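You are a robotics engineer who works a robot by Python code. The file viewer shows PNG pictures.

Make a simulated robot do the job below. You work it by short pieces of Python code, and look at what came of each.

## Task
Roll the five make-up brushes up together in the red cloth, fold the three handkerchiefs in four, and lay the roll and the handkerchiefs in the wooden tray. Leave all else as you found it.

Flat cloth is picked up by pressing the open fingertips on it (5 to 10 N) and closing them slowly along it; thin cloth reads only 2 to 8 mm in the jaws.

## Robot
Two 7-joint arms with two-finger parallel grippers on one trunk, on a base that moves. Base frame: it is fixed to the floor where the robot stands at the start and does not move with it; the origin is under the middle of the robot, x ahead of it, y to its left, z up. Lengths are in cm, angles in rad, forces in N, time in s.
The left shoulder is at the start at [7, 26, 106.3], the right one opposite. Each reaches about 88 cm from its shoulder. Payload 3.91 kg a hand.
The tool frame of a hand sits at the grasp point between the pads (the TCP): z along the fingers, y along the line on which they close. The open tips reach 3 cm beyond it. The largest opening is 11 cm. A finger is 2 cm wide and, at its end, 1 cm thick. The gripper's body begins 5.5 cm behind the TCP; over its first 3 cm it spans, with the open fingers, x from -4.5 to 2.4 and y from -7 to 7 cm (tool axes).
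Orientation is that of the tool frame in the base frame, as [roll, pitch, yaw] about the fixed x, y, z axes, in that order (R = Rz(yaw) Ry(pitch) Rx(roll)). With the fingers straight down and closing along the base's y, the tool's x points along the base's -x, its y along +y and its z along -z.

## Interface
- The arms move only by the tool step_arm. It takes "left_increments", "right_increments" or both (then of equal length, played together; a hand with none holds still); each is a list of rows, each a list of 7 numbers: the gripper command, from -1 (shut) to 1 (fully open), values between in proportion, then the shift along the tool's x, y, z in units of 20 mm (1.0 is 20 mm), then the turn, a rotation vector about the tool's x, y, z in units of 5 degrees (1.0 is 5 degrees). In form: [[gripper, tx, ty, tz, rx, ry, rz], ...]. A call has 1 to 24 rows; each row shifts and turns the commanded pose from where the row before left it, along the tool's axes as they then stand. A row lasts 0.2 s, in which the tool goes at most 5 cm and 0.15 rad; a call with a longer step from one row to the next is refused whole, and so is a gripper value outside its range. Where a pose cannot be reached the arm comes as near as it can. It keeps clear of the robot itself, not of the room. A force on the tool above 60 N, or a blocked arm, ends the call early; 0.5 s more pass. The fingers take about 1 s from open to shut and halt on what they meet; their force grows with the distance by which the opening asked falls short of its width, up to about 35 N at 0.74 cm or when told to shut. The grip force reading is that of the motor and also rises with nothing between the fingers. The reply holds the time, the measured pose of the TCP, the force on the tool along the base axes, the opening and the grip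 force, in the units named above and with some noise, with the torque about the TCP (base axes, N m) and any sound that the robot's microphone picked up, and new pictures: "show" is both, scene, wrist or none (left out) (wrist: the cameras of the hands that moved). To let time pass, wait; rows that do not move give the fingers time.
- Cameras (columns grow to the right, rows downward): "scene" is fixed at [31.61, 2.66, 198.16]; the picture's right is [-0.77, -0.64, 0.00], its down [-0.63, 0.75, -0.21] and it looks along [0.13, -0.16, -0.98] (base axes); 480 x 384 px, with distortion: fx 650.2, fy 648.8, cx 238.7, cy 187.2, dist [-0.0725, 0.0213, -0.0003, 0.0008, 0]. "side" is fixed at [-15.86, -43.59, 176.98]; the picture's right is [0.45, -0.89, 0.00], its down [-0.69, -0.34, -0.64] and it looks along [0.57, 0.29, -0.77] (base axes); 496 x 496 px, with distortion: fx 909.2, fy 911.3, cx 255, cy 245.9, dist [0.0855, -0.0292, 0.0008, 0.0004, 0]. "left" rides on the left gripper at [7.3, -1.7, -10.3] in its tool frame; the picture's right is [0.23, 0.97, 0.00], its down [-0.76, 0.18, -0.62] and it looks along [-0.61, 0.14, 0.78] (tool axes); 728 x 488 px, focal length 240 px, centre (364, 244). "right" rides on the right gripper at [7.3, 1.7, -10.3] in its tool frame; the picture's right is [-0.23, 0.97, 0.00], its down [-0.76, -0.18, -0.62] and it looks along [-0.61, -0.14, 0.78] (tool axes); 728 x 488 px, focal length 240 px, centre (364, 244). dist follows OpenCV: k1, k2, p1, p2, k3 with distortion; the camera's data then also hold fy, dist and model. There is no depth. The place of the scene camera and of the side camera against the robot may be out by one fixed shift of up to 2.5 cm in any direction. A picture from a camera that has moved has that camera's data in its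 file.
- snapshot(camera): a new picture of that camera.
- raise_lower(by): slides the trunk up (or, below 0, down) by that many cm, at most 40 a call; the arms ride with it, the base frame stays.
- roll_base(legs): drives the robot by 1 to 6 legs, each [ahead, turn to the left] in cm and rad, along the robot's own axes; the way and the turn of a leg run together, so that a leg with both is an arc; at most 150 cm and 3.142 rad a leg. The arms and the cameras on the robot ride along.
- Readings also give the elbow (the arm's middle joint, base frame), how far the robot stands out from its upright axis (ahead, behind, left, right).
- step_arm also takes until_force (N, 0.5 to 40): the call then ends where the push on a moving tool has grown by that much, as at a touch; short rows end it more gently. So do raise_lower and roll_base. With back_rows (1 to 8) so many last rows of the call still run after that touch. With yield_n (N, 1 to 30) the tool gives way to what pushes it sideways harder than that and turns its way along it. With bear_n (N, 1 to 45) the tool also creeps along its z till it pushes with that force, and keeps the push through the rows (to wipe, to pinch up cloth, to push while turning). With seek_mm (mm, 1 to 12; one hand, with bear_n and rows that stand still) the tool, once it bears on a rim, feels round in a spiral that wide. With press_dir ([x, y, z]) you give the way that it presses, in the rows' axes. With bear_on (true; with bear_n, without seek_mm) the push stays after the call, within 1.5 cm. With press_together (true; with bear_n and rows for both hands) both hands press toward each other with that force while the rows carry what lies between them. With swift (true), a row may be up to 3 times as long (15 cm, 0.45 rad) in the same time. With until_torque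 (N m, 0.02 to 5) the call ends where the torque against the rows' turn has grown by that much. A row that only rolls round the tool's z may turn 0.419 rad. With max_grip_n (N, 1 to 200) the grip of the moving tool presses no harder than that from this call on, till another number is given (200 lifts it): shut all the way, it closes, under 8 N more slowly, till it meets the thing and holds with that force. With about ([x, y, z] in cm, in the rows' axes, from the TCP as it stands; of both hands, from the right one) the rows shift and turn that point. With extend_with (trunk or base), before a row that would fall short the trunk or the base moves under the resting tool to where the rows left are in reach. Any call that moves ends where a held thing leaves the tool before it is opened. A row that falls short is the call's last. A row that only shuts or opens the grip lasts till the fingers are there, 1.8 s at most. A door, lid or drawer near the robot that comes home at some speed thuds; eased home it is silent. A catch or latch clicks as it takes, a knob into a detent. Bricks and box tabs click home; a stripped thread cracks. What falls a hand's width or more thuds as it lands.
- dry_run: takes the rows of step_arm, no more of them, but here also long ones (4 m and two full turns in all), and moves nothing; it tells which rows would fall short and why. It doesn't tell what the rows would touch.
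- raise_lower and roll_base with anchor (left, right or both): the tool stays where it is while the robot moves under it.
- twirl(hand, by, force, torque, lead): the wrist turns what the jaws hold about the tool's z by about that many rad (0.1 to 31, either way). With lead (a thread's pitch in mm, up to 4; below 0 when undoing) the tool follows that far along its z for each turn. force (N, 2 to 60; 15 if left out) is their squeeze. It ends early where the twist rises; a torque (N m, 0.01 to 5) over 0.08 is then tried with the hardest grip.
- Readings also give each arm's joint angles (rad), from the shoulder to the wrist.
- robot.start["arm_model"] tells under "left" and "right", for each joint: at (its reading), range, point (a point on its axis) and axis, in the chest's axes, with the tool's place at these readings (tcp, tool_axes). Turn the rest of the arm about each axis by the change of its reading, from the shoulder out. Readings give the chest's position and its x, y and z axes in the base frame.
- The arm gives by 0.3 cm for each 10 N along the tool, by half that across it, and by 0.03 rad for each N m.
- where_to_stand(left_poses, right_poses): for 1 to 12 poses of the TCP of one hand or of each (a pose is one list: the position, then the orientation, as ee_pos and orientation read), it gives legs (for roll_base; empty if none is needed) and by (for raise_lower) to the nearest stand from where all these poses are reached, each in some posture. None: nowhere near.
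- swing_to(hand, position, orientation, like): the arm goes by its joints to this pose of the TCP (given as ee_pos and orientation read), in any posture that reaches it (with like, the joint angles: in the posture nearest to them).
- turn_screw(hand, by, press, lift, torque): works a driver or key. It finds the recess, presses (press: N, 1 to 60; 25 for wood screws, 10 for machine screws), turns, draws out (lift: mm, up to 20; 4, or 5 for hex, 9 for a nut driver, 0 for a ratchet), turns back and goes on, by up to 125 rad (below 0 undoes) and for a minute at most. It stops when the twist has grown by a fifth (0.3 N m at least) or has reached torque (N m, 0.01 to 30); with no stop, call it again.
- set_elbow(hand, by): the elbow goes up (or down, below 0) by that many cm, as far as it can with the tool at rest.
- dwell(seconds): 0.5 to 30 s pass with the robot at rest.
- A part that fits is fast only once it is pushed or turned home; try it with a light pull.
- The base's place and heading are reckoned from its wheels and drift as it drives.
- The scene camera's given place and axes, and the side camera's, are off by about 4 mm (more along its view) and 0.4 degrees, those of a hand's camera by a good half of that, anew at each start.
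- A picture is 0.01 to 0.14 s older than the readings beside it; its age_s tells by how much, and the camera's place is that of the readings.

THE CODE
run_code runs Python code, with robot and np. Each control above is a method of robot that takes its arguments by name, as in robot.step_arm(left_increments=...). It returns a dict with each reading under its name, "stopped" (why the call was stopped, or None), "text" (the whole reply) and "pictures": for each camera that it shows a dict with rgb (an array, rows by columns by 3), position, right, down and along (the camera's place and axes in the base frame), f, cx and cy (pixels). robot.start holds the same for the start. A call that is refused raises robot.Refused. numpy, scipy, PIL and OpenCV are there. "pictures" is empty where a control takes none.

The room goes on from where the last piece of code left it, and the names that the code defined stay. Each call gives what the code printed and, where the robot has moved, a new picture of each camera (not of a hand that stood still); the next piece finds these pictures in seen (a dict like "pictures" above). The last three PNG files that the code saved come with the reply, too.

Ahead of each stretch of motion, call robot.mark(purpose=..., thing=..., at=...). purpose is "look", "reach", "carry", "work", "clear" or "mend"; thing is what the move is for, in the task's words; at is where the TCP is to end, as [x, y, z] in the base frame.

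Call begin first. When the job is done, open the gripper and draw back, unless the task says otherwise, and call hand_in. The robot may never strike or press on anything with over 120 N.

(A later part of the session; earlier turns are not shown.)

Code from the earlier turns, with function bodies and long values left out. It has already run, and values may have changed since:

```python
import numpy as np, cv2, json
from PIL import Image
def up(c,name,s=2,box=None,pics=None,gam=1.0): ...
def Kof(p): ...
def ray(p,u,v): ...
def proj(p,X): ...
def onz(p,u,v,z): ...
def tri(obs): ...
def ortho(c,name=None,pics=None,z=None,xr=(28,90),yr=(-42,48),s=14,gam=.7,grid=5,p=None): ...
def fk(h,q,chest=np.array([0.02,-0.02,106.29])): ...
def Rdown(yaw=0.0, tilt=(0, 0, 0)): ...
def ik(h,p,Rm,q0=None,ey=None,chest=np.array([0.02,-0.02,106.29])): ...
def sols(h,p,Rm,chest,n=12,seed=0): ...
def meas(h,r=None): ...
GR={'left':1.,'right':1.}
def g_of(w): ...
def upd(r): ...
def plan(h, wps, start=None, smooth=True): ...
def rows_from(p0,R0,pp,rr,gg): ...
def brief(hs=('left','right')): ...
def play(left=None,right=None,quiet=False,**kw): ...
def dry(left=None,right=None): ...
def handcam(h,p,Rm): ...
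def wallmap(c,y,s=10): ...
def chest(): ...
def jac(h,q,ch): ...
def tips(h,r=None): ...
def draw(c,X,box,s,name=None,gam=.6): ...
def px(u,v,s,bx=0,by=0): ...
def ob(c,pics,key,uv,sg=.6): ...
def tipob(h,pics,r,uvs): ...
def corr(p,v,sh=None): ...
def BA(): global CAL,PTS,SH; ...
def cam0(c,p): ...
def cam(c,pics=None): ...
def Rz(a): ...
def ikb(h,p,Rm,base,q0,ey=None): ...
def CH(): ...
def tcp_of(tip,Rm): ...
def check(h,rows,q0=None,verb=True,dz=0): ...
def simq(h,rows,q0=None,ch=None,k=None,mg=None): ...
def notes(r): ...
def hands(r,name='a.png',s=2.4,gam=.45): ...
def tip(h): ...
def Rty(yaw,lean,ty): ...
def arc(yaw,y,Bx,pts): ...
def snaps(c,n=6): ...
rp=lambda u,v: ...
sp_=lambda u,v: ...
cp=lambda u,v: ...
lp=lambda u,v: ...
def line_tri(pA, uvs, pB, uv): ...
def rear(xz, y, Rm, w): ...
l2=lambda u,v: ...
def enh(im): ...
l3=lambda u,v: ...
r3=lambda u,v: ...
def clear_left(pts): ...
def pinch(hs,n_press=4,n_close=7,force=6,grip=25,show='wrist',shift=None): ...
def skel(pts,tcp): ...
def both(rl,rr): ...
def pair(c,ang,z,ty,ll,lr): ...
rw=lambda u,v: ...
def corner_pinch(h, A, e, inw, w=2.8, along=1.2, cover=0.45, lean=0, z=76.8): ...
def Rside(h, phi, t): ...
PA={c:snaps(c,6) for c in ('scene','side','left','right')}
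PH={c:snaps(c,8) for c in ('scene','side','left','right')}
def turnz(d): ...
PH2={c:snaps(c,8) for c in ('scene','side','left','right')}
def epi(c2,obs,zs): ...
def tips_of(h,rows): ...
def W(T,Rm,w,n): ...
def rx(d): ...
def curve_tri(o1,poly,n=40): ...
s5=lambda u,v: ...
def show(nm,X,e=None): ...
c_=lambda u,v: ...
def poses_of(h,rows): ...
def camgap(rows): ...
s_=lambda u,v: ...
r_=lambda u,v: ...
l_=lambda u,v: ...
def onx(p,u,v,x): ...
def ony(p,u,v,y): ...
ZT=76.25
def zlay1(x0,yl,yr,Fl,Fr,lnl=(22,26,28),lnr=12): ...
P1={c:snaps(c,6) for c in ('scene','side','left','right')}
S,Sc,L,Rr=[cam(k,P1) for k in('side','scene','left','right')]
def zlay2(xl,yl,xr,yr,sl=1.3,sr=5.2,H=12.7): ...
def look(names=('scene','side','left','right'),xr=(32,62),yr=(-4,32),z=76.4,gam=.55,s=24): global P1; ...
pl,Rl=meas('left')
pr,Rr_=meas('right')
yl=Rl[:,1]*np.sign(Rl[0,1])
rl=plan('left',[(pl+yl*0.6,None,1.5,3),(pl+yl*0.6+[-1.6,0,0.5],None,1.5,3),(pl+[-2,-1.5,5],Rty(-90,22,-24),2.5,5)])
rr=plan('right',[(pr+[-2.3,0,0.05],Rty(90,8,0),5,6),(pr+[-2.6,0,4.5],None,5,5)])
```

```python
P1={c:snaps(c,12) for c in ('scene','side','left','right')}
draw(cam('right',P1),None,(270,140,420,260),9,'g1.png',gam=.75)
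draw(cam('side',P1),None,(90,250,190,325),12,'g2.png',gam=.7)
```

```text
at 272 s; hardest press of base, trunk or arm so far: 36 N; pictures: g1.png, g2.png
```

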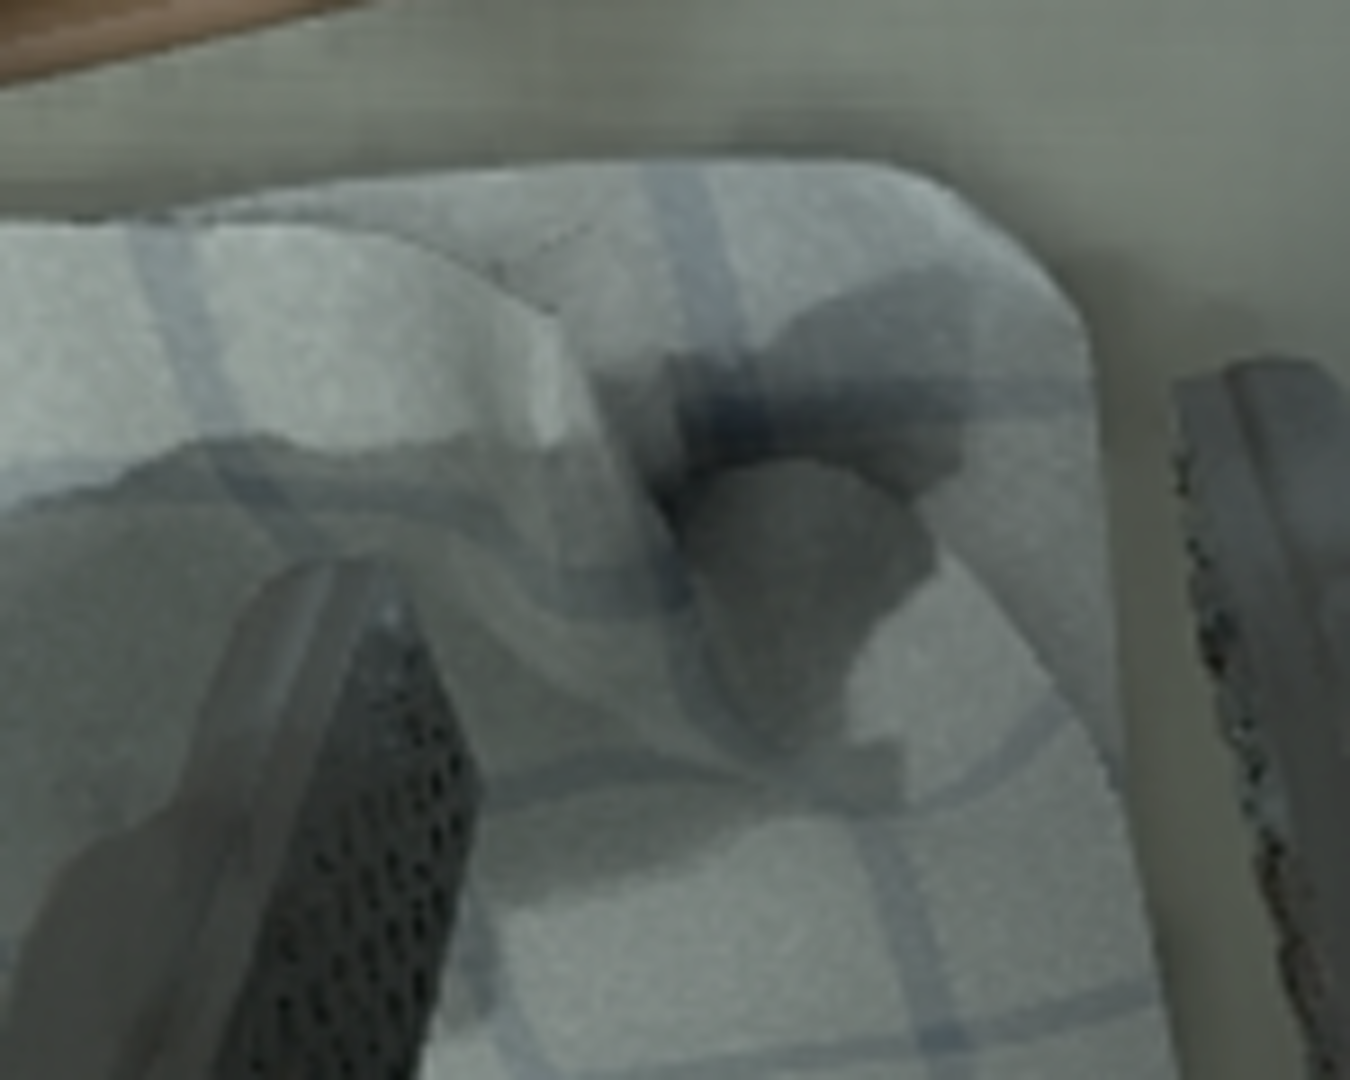

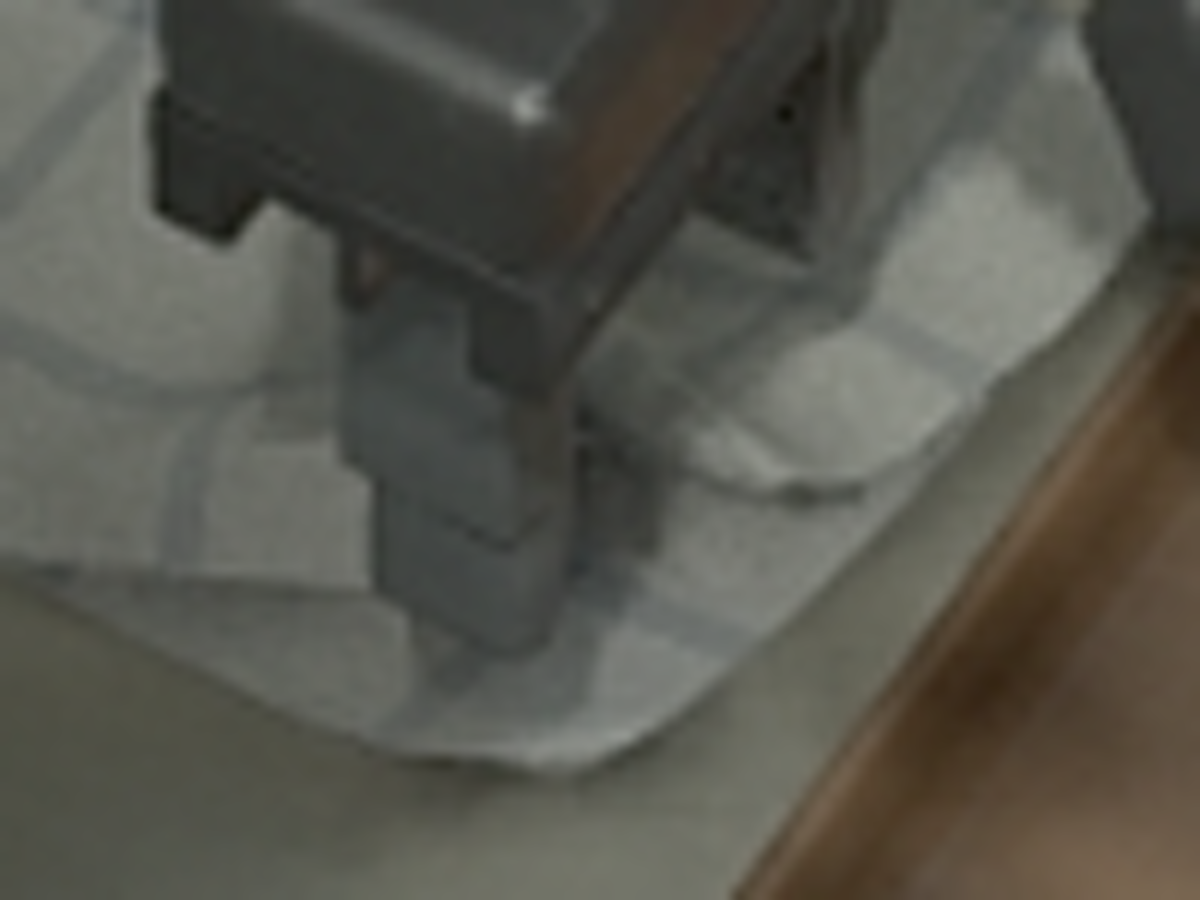

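```python
S,Rr=cam('side',P1),cam('right',P1)
r_=lambda u,v:(Rr,*px(u,v,9,270,140)); s_=lambda u,v:(S,*px(u,v,12,90,250))
for nm,q in dict(d1=(500,265),d2=(595,225),apex=(555,315),cav=(680,500),arc=(800,455),k=(935,540),st=(1060,710),Bc=(930,180),bs=(675,165),ts=(165,228)).items(): print(nm,onz(*r_(*q),76.4).round(2))
for nm,o in dict(apex=[r_(555,315),s_(760,485)],apex2=[r_(555,315),s_(690,465)],ts=[r_(165,228),s_(985,385)],st=[r_(1060,710),s_(185,570)],cr=[r_(860,810),s_(225,392)],cr2=[r_(240,480),s_(845,295)],d=[r_(545,245),s_(825,497)],rid=[r_(670,590),s_(640,410)]).items(): print(nm,tri(o))
im=P1['right']['rgb'][150:215,305:385].astype(float).mean(2);im=cv2.resize(im,None,fx=14,fy=14,interpolation=cv2.INTER_CUBIC)
Image.fromarray(np.clip((im-50)/(140-50)*255,0,255).astype(np.uint8)).save('g1.png')
```

```text
d1 [43.65  3.15 76.4 ]
d2 [42.76  3.   76.4 ]
apex [43.36  3.71 76.4 ]
cav [42.86  5.81 76.4 ]
arc [41.66  5.62 76.4 ]
k [40.65  6.85 76.4 ]
st [39.84  9.24 76.4 ]
Bc [39.96  3.3  76.4 ]
bs [41.96  2.66 76.4 ]
ts [46.22  2.15 76.4 ]
apex (array([42.91,  2.82, 78.3 ]), [0.11, 0.11])
apex2 (array([43.26,  3.76, 77.3 ]), [0.47, 0.47])
ts (array([45.65,  1.58, 77.78]), [0.03, 0.03])
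st (array([39.83,  8.79, 76.95]), [0.03, 0.03])
cr (array([42.11,  9.68, 76.96]), [0.11, 0.11])
cr2 (array([45.95,  3.63, 78.  ]), [0.02, 0.02])
d (array([42.54,  1.71, 79.26]), [0.05, 0.05])
rid (array([42.26,  3.95, 80.14]), [0.13, 0.13])
at 272 s; hardest press of base, trunk or arm so far: 36 N; pictures: g1.png
```

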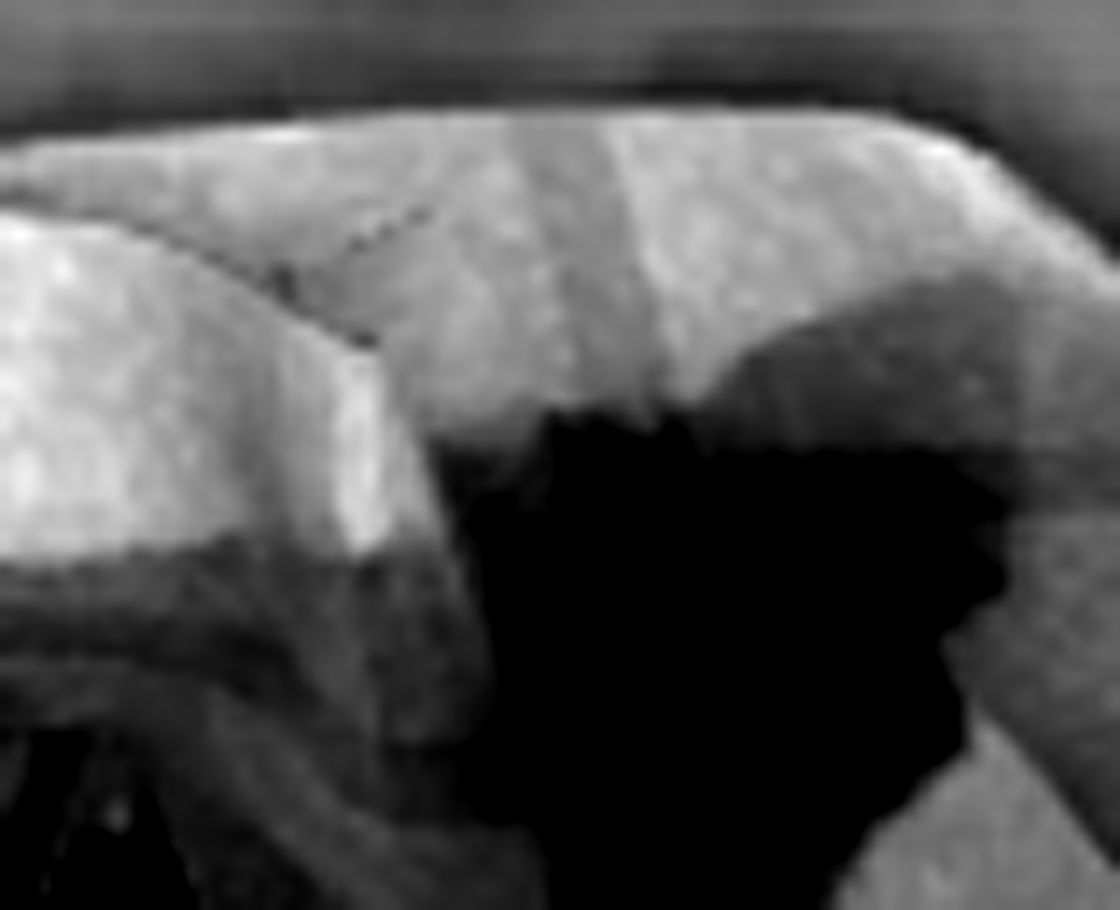

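```python
Rv=Rdown(90)
w0=3.6
def at(xc,z,w,y=3.8): return tcp_of((xc+0.5+w/2,y,z),Rv)
rr=plan('right',[(at(41.5,78.6,w0),Rv,w0,4),(at(42.2,77.3,w0),Rv,w0,2),(at(43.3,76.65,w0),Rv,w0,3)])
if both(None,rr):
    robot.mark(purpose='work',thing='white handkerchief, smoothing its tucked corner',at=[float(x) for x in at(43.3,76.3,w0)])
    r=play(None,rr,show='wrist')
    draw(cam('right',r['pictures']),None,(240,130,470,290),6,'g1.png',gam=.7)
```

```text
right: end elbow [ 47.31 -18.67 115.48] q [ 2.06 -0.04 -2.    1.75 -1.04  0.4   2.13] err 0.00 elbow ymax/xmax -18.6/47.3
arm-arm min 17.2 end 18.5
dry: every row is in reach
right pos [45.61  3.83 79.59] F [ 0.1 -0.3 -0.4] w 3.63 gf 0.0 elb [ 47.6 -18.9 115.2] q [ 2.05 -0.04 -1.99  1.76 -1.05  0.39  2.13]
at 274 s; hardest press of base, trunk or arm so far: 36 N; pictures: scene, right, side, g1.png
```

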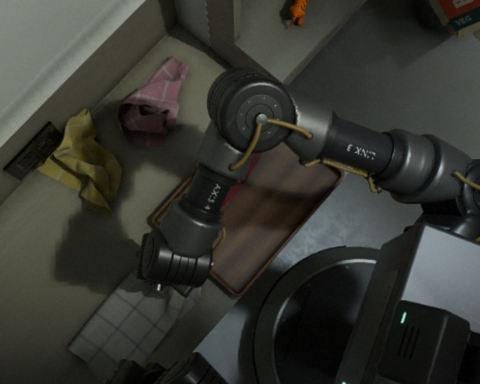

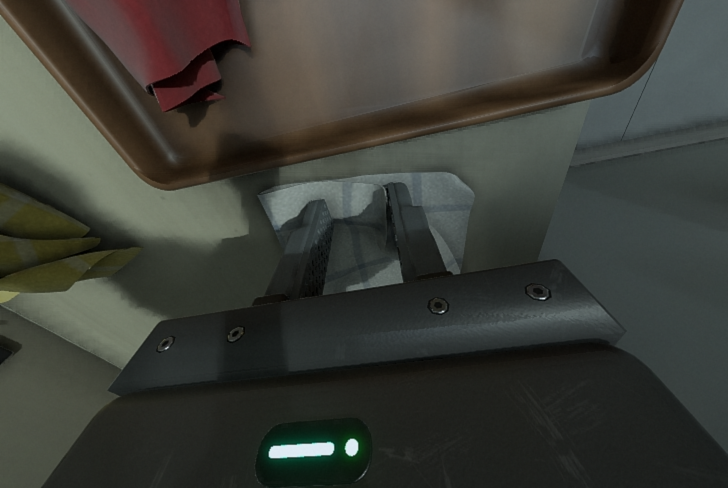

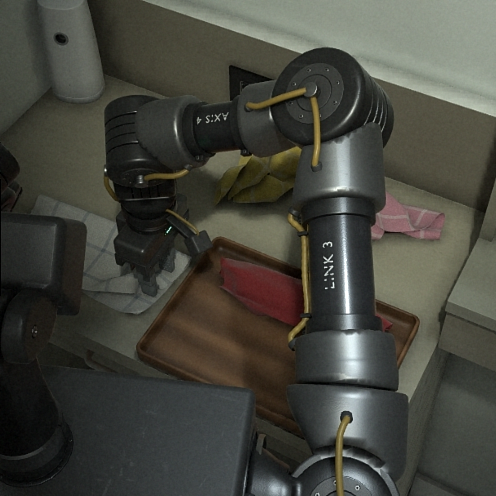

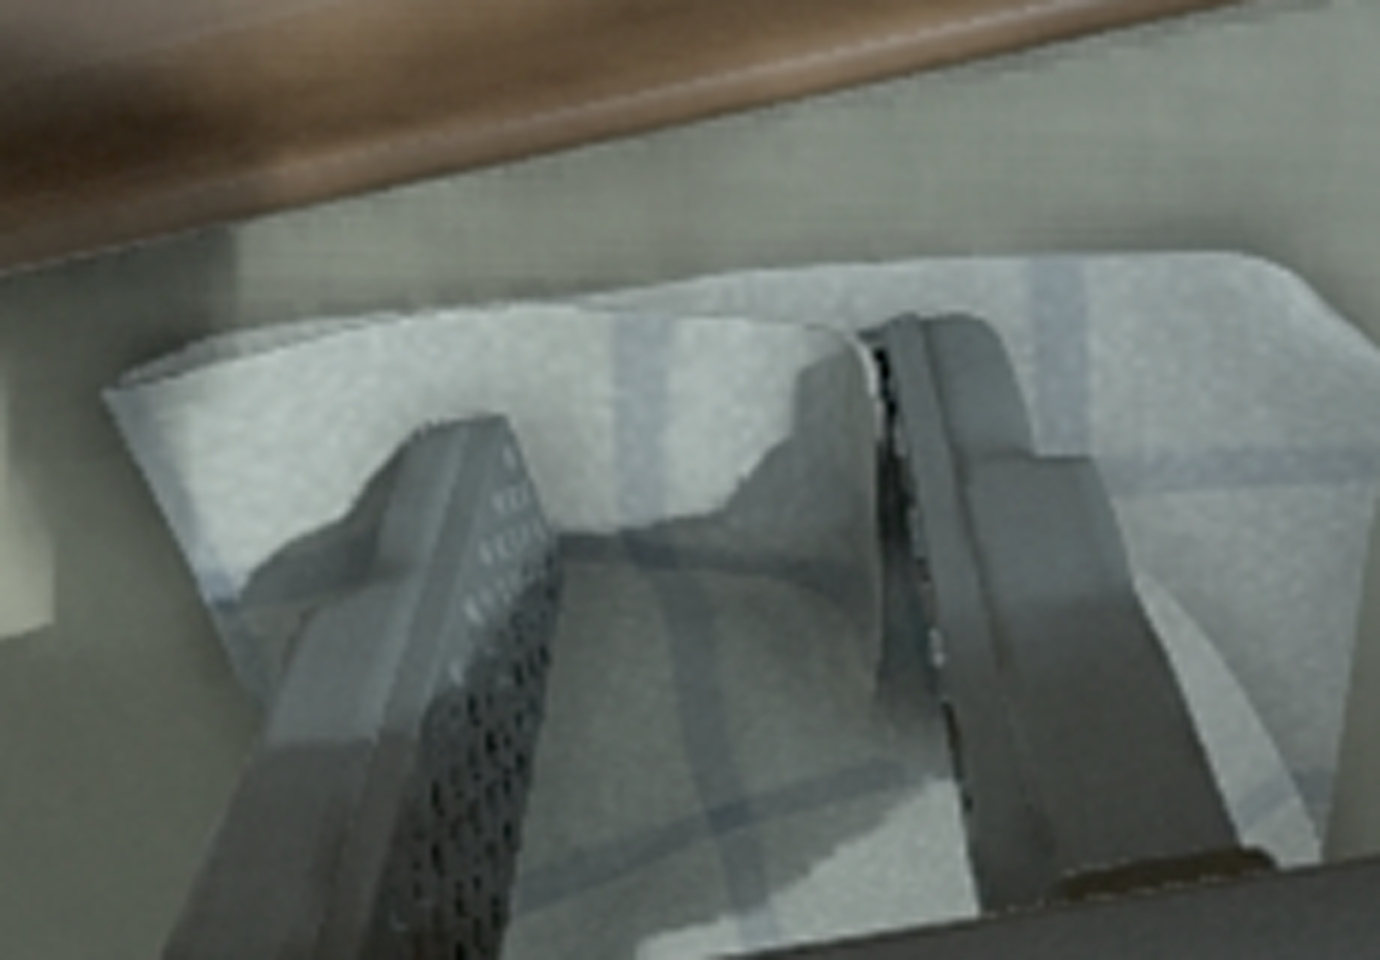

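```python
g0=GR['right'];g1=g_of(7.8);N=8
rows=[[g0,0,0,0,0,0,0] for _ in range(3)]+[[float(g0+(g1-g0)*(i+1)/N),0,2.1/2/N,0,0,0,0] for i in range(N)]+[[float(g1),0,0,0,0,0,0]]
r=play(None,rows,bear_n=4,show='wrist')
draw(cam('right',r['pictures']),None,(240,130,500,290),5.5,'g1.png',gam=.7)
```

```text
right pos [43.54  3.83 79.56] F [ 0.3 -0.6 -0.6] w 7.82 gf 0.1 elb [ 47.4 -18.5 115.2] q [ 2.05 -0.05 -1.96  1.81 -1.06  0.36  2.19]
at 277 s; hardest press of base, trunk or arm so far: 36 N; pictures: scene, right, side, g1.png
```

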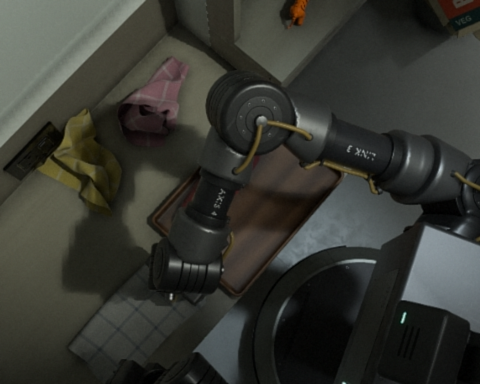

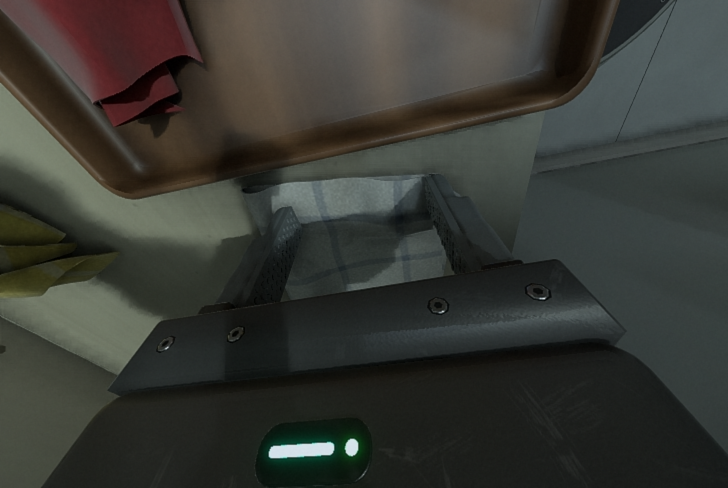

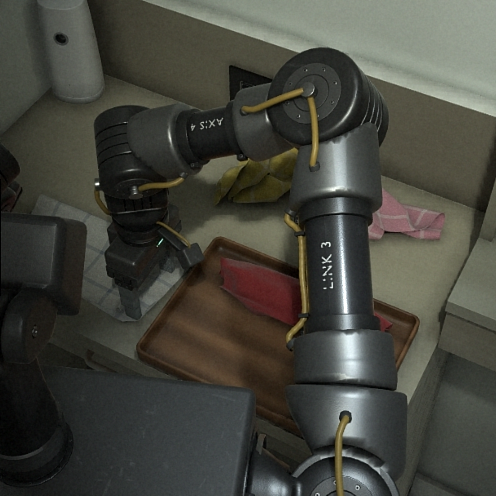

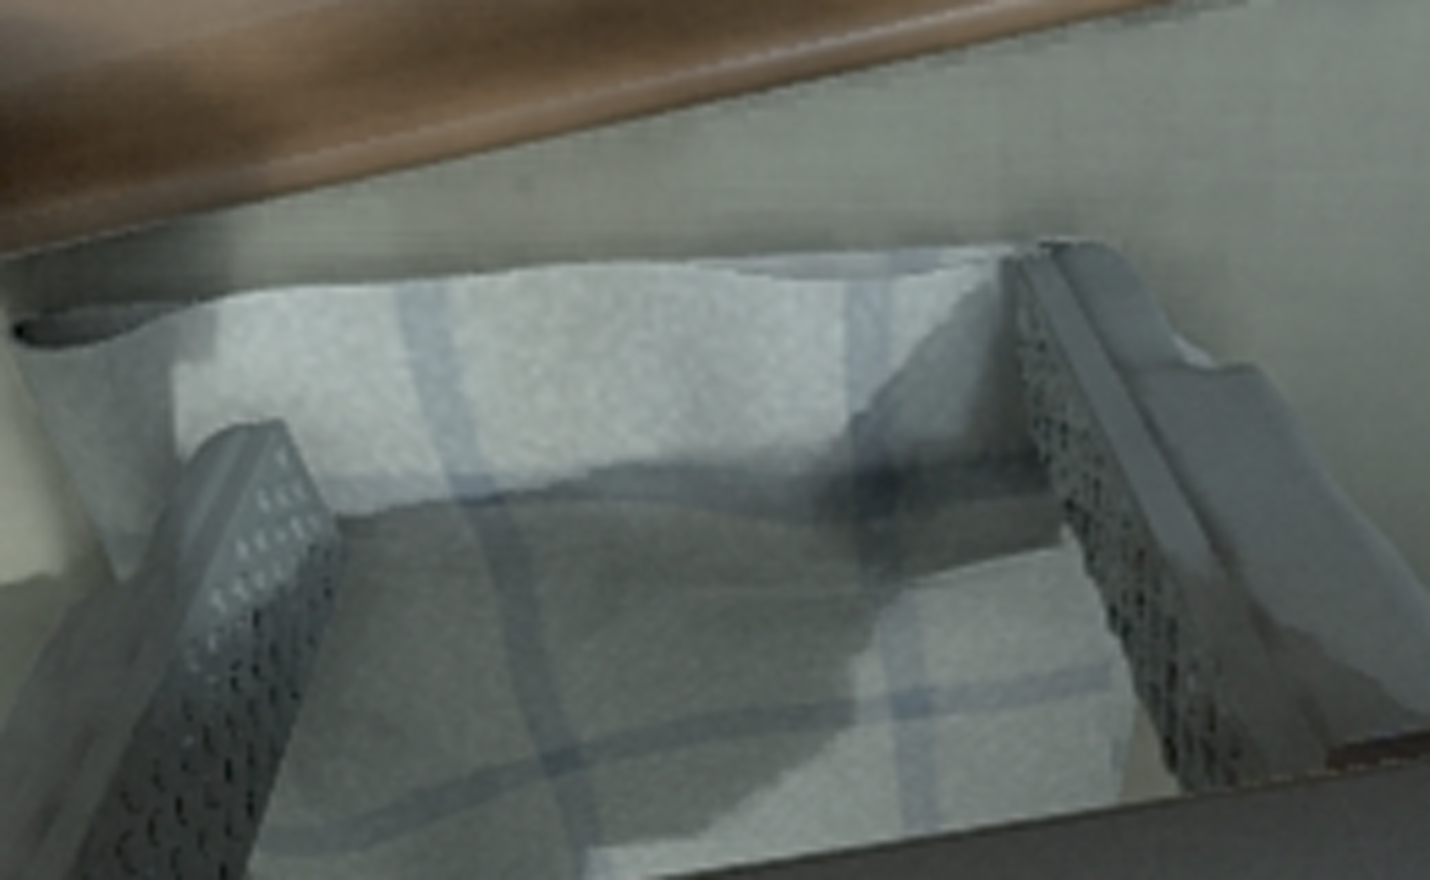

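```python
a=draw(cam('left',PH2),None,(370,70,490,180),8,gam=.55)
b=draw(cam('right',PH2),None,(260,0,370,110),8,gam=.55)
Image.fromarray(np.hstack([a,b])).save('g1.png')
a=draw(cam('side',PA),None,(305,155,455,250),7,gam=.7)
b=draw(cam('scene',PA),None,(105,52,200,147),7,gam=.6)
Image.fromarray(np.hstack([a,b])).save('g2.png')
Image.fromarray(np.hstack([ortho('scene',None,PH2,z=77.2,xr=(31,58),yr=(-33,3),s=24,grid=2,gam=.55),ortho('scene',None,PH,z=77.2,xr=(31,58),yr=(-33,3),s=24,grid=2,gam=.55)])).save('g3.png')
```

```text
at 277 s; hardest press of base, trunk or arm so far: 36 N; pictures: g1.png, g2.png, g3.png
```

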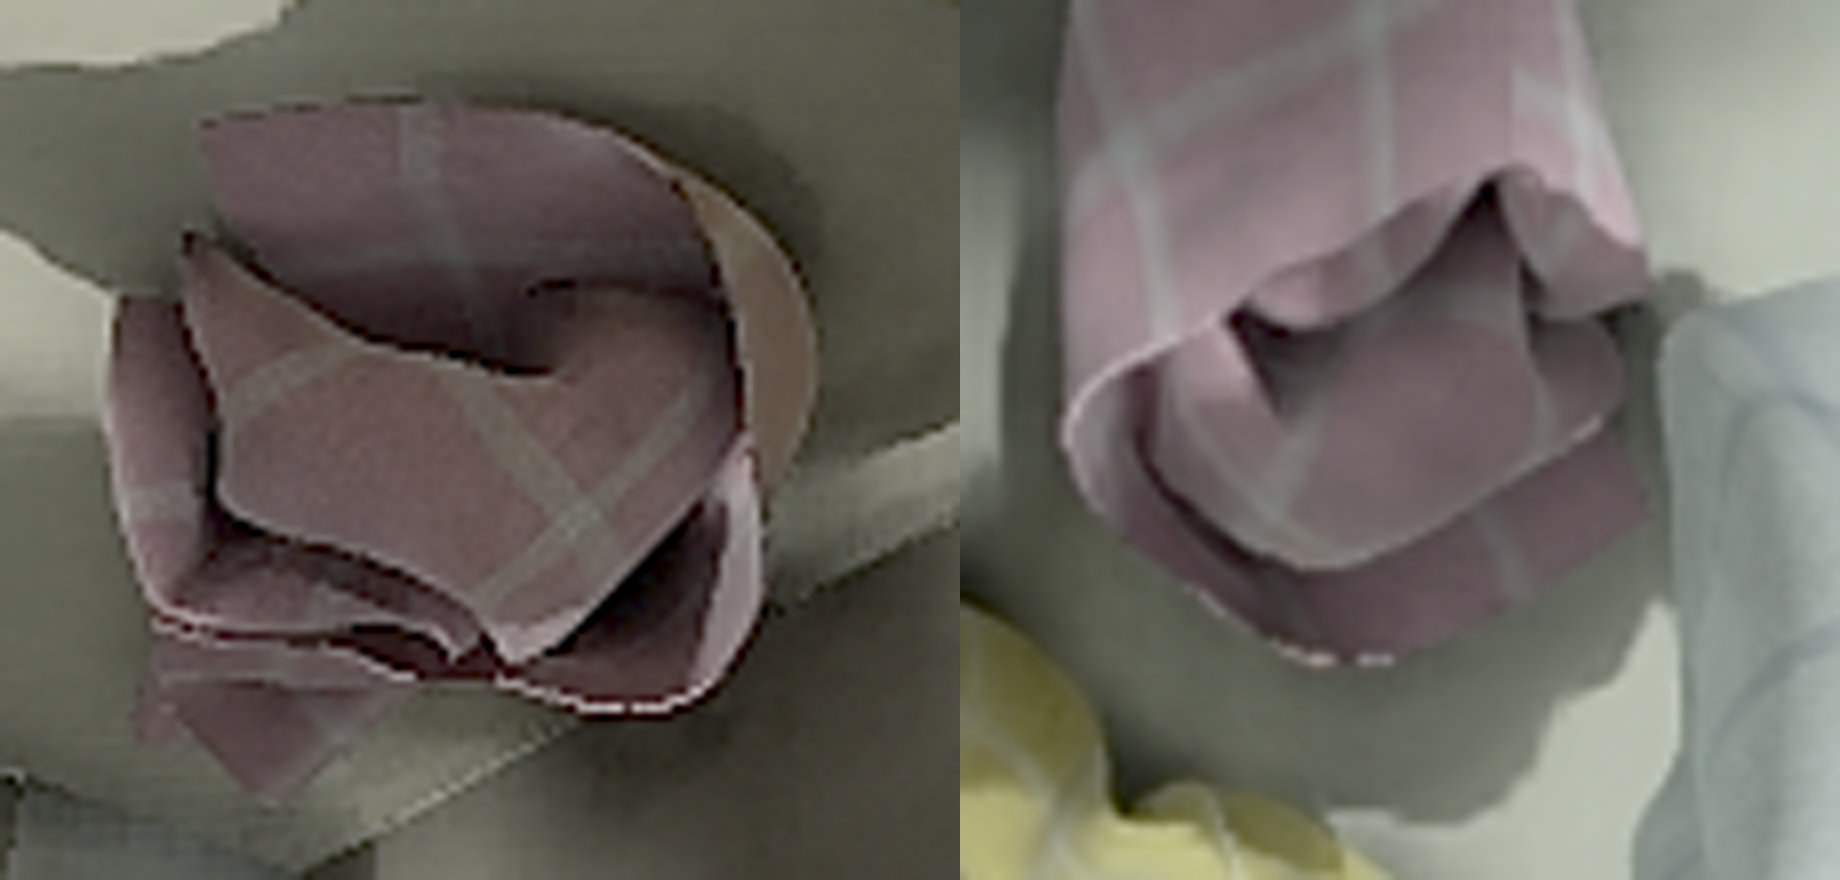

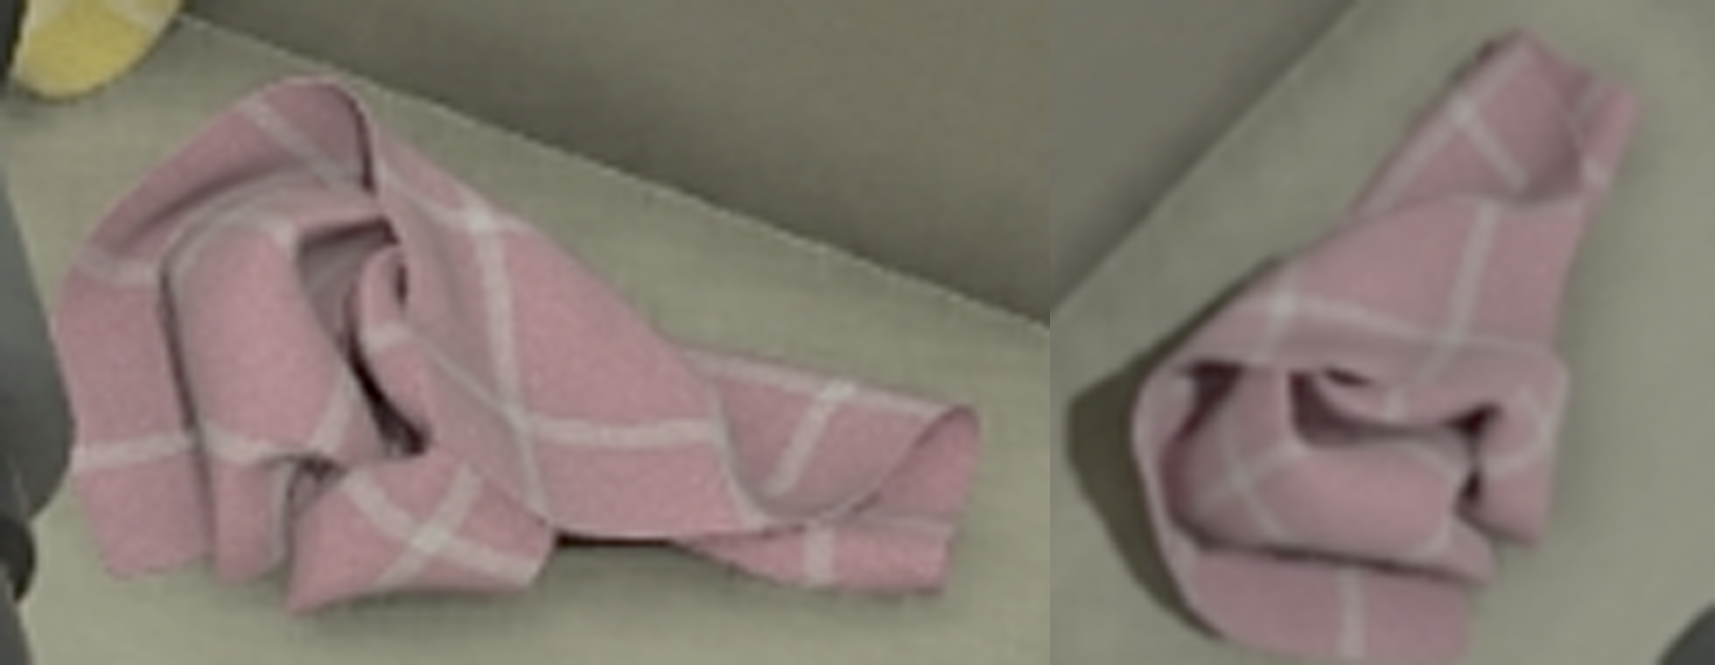

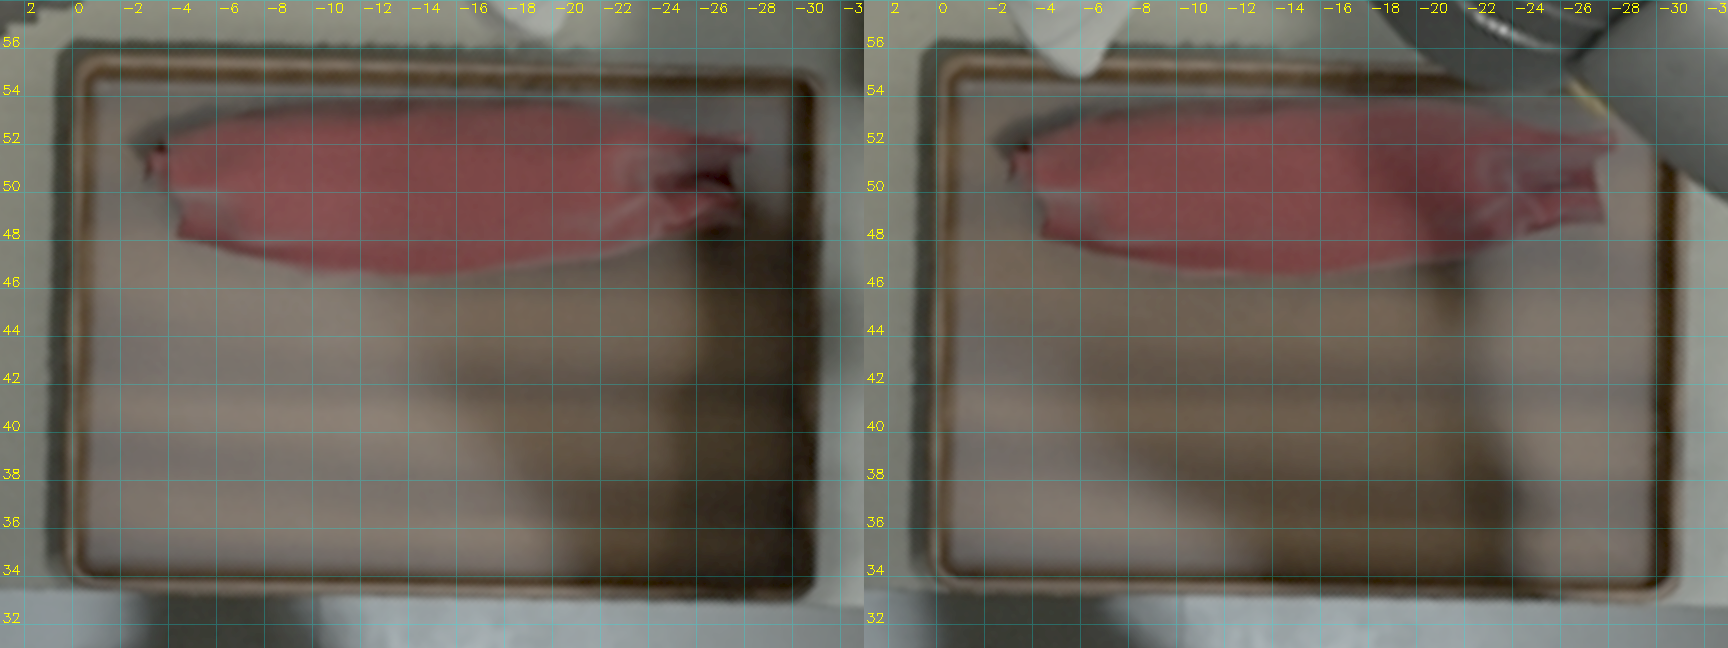

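```python
pr,Rr_=meas('right')
rr=plan('right',[(pr+[0.5,-0.5,5],None,7.8,4),((60.5,-17,91),Rdown(90,(0,0,0)),4.6,14)])
for tl in(0,6):
    Rc=Rdown(-180,(0,tl,0))
    rl=plan('left',[((39,22.5,87),Rty(-105,16,-14),3,6),(tcp_of((44.35,14.7,80),Rc),Rc,4.6,11),(tcp_of((44.35,14.6,76.9),Rc),Rc,4.6,4)])
    camgap(rl);both(rl,rr)
```

```text
left camera: gap to dryer 7.5, ymax 27.4, zmin 90.2
left: end elbow [ 29.2   30.1  117.73] q [ 2.14  0.19 -2.18  1.9  -0.94  0.38 -0.24] err 0.00 elbow ymax/xmax 33.3/29.2 gaps wall/dryer [1.55 4.79]
right: end elbow [ 47.28 -37.79 121.21] q [ 2.3   0.43 -2.2   1.7  -1.21  0.61  1.5 ] err 0.00 elbow ymax/xmax -18.6/47.5
arm-arm min 17.4 end 35.3
dry: every row is in reach
left camera: gap to dryer 7.1, ymax 27.4, zmin 89.4
left: end elbow [ 30.14  28.89 117.14] q [ 2.12  0.15 -2.19  1.79 -0.97  0.52 -0.31] err 0.00 elbow ymax/xmax 33.5/30.1 gaps wall/dryer [1.39 4.1 ]
right: end elbow [ 47.28 -37.79 121.21] q [ 2.3   0.43 -2.2   1.7  -1.21  0.61  1.5 ] err 0.00 elbow ymax/xmax -18.6/47.5
arm-arm min 17.4 end 34.1
dry: every row is in reach
at 277 s; hardest press of base, trunk or arm so far: 36 N; pictures: scene, side
```

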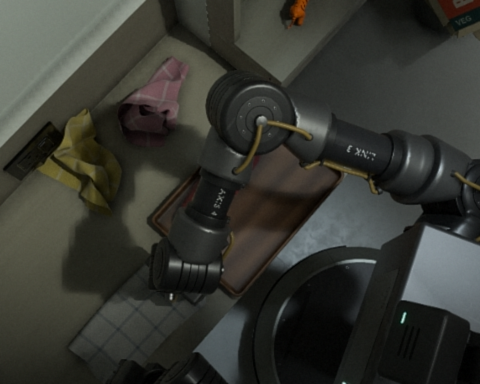

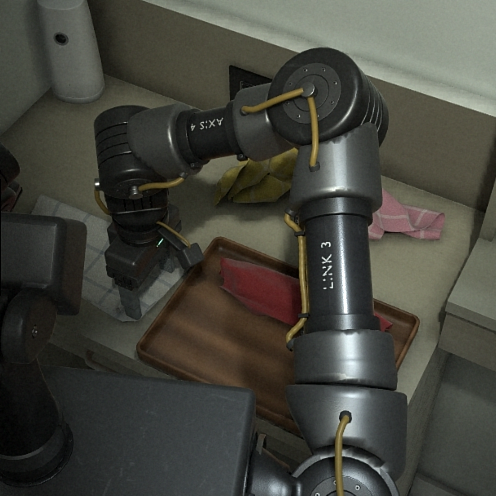

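```python
Rc=Rdown(-180)
rl=plan('left',[((39.5,21.5,87),Rty(-108,20,-12),3,6),(tcp_of((44.35,14.7,80),Rc),Rc,4.6,11),(tcp_of((44.35,14.6,77.3),Rc),Rc,4.6,4)])
if both(rl,rr):
    robot.mark(purpose='reach',thing='centre line of the half-folded white handkerchief',at=[44.35,14.6,80.3])
    r=play(rl,rr)
    P1={c:snaps(c,8) for c in ('scene','side','left','right')};PP=P1
    Image.fromarray(np.hstack([ortho(c,None,P1,z=76.5,xr=(34,58),yr=(-2,32),s=26,grid=2,gam=.55) for c in('left','side')])).save('g1.png')
    draw(cam('right',P1),None,(130,0,450,290),4.5,'g2.png',gam=.6)
```

```text
left: end elbow [ 29.03  30.06 118.02] q [ 2.15  0.19 -2.18  1.9  -0.94  0.39 -0.24] err 0.00 elbow ymax/xmax 31.0/29.0 gaps wall/dryer [3.86 4.9 ]
right: end elbow [ 47.28 -37.79 121.21] q [ 2.3   0.43 -2.2   1.7  -1.21  0.61  1.5 ] err 0.00 elbow ymax/xmax -18.6/47.5
arm-arm min 15.3 end 35.2
dry: every row is in reach
left pos [44.35 14.59 80.27] F [0.3 0.2 0.1] w 4.46 gf 0.1 elb [ 28.9  29.4 118.6] q [ 2.17  0.17 -2.22  1.9  -0.9   0.4  -0.24]
right pos [ 60.6  -16.98  90.87] F [ 0.2 -0.3 -0.5] w 4.52 gf 0.1 elb [ 47.2 -37.8 121.2] q [ 2.3   0.43 -2.21  1.7  -1.2   0.62  1.5 ]
at 282 s; hardest press of base, trunk or arm so far: 36 N; pictures: scene, right, left, side, g1.png, g2.png
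```

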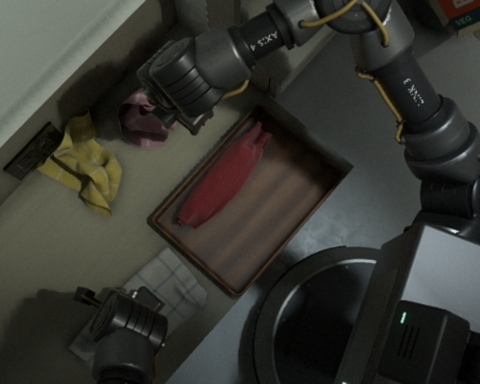

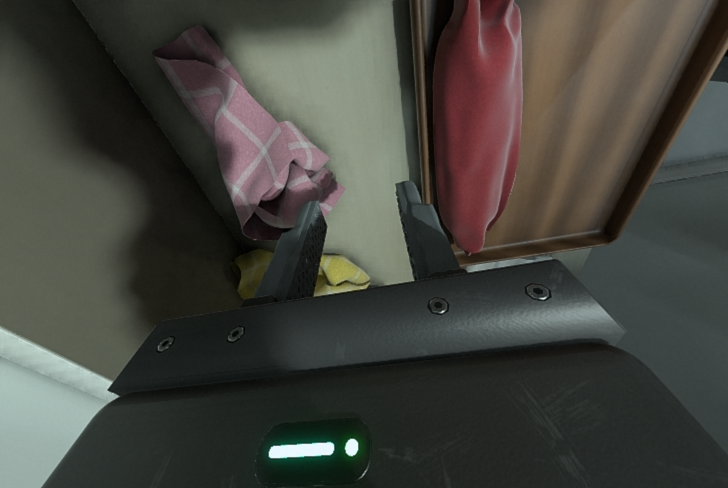

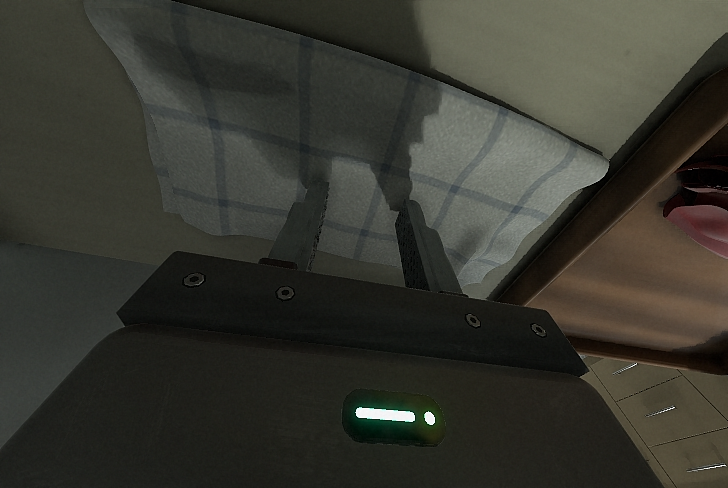

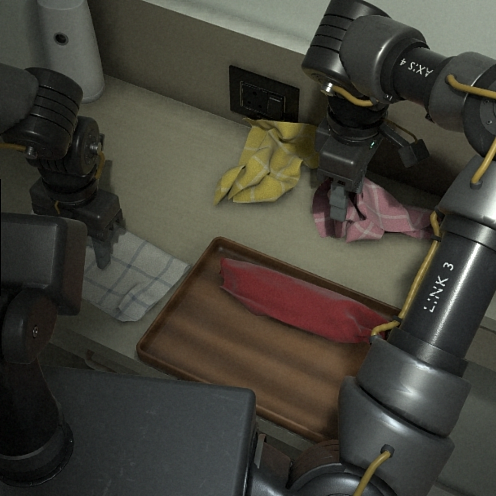

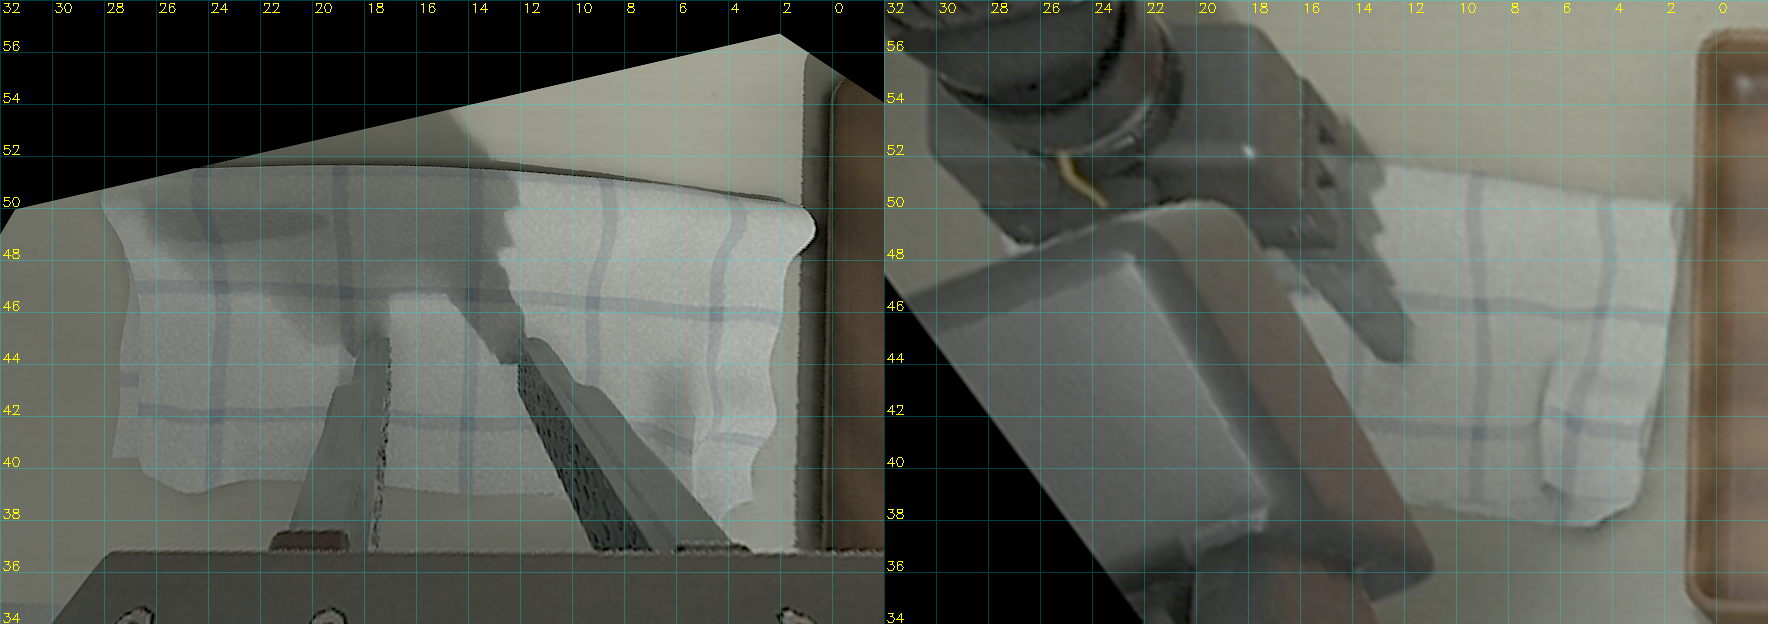

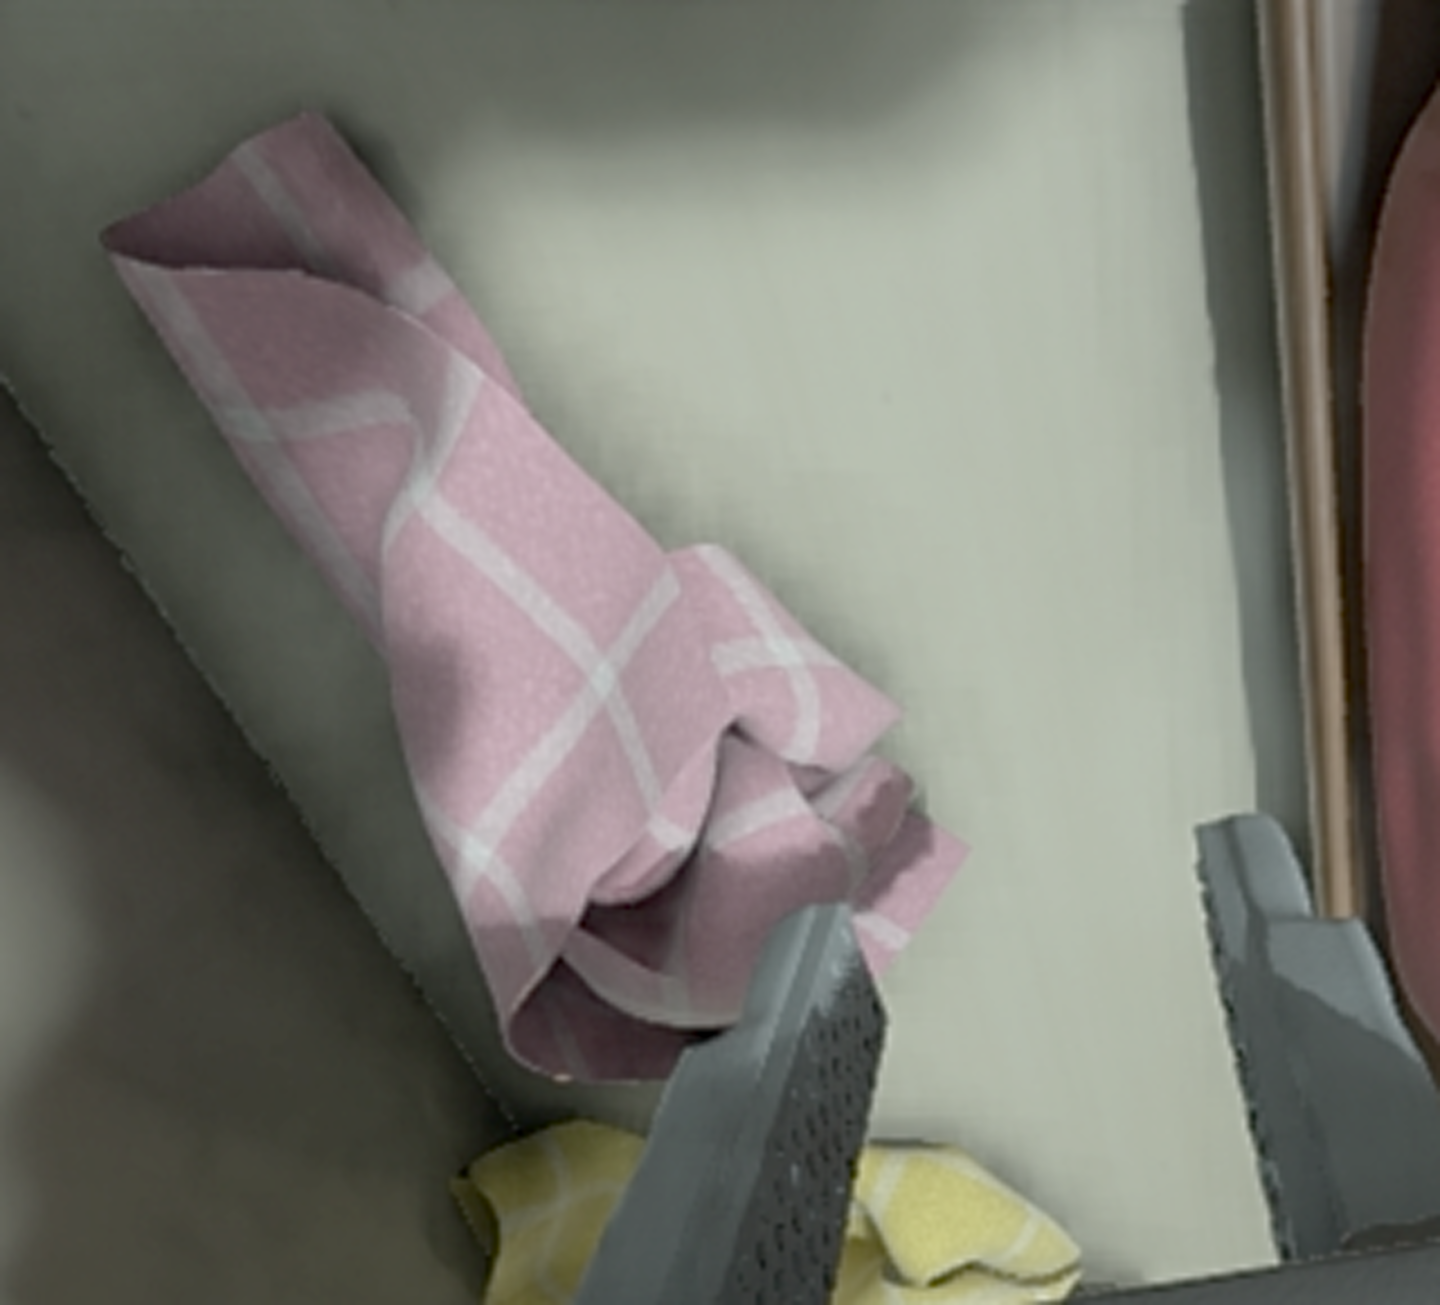

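```python
rl=plan('left',[(tcp_of((43.95,14.6,76.8),Rc),Rc,4.6,2)])
r=play(rl,None,quiet=True)
r=pinch(['left'],n_press=4,n_close=10,force=8,grip=30)
draw(cam('left',r['pictures']),None,(60,0,660,320),2.6,'g1.png',gam=.5)
```

```text
left pos [43.98 14.59 79.14] F [ 0.4  1.7 10.2] w 0.89 gf 26.5 elb [ 29.3  29.9 117.8] q [ 2.15  0.18 -2.21  1.92 -0.89  0.36 -0.23]
at 288 s; hardest press of base, trunk or arm so far: 36 N; pictures: scene, left, side, g1.png
```

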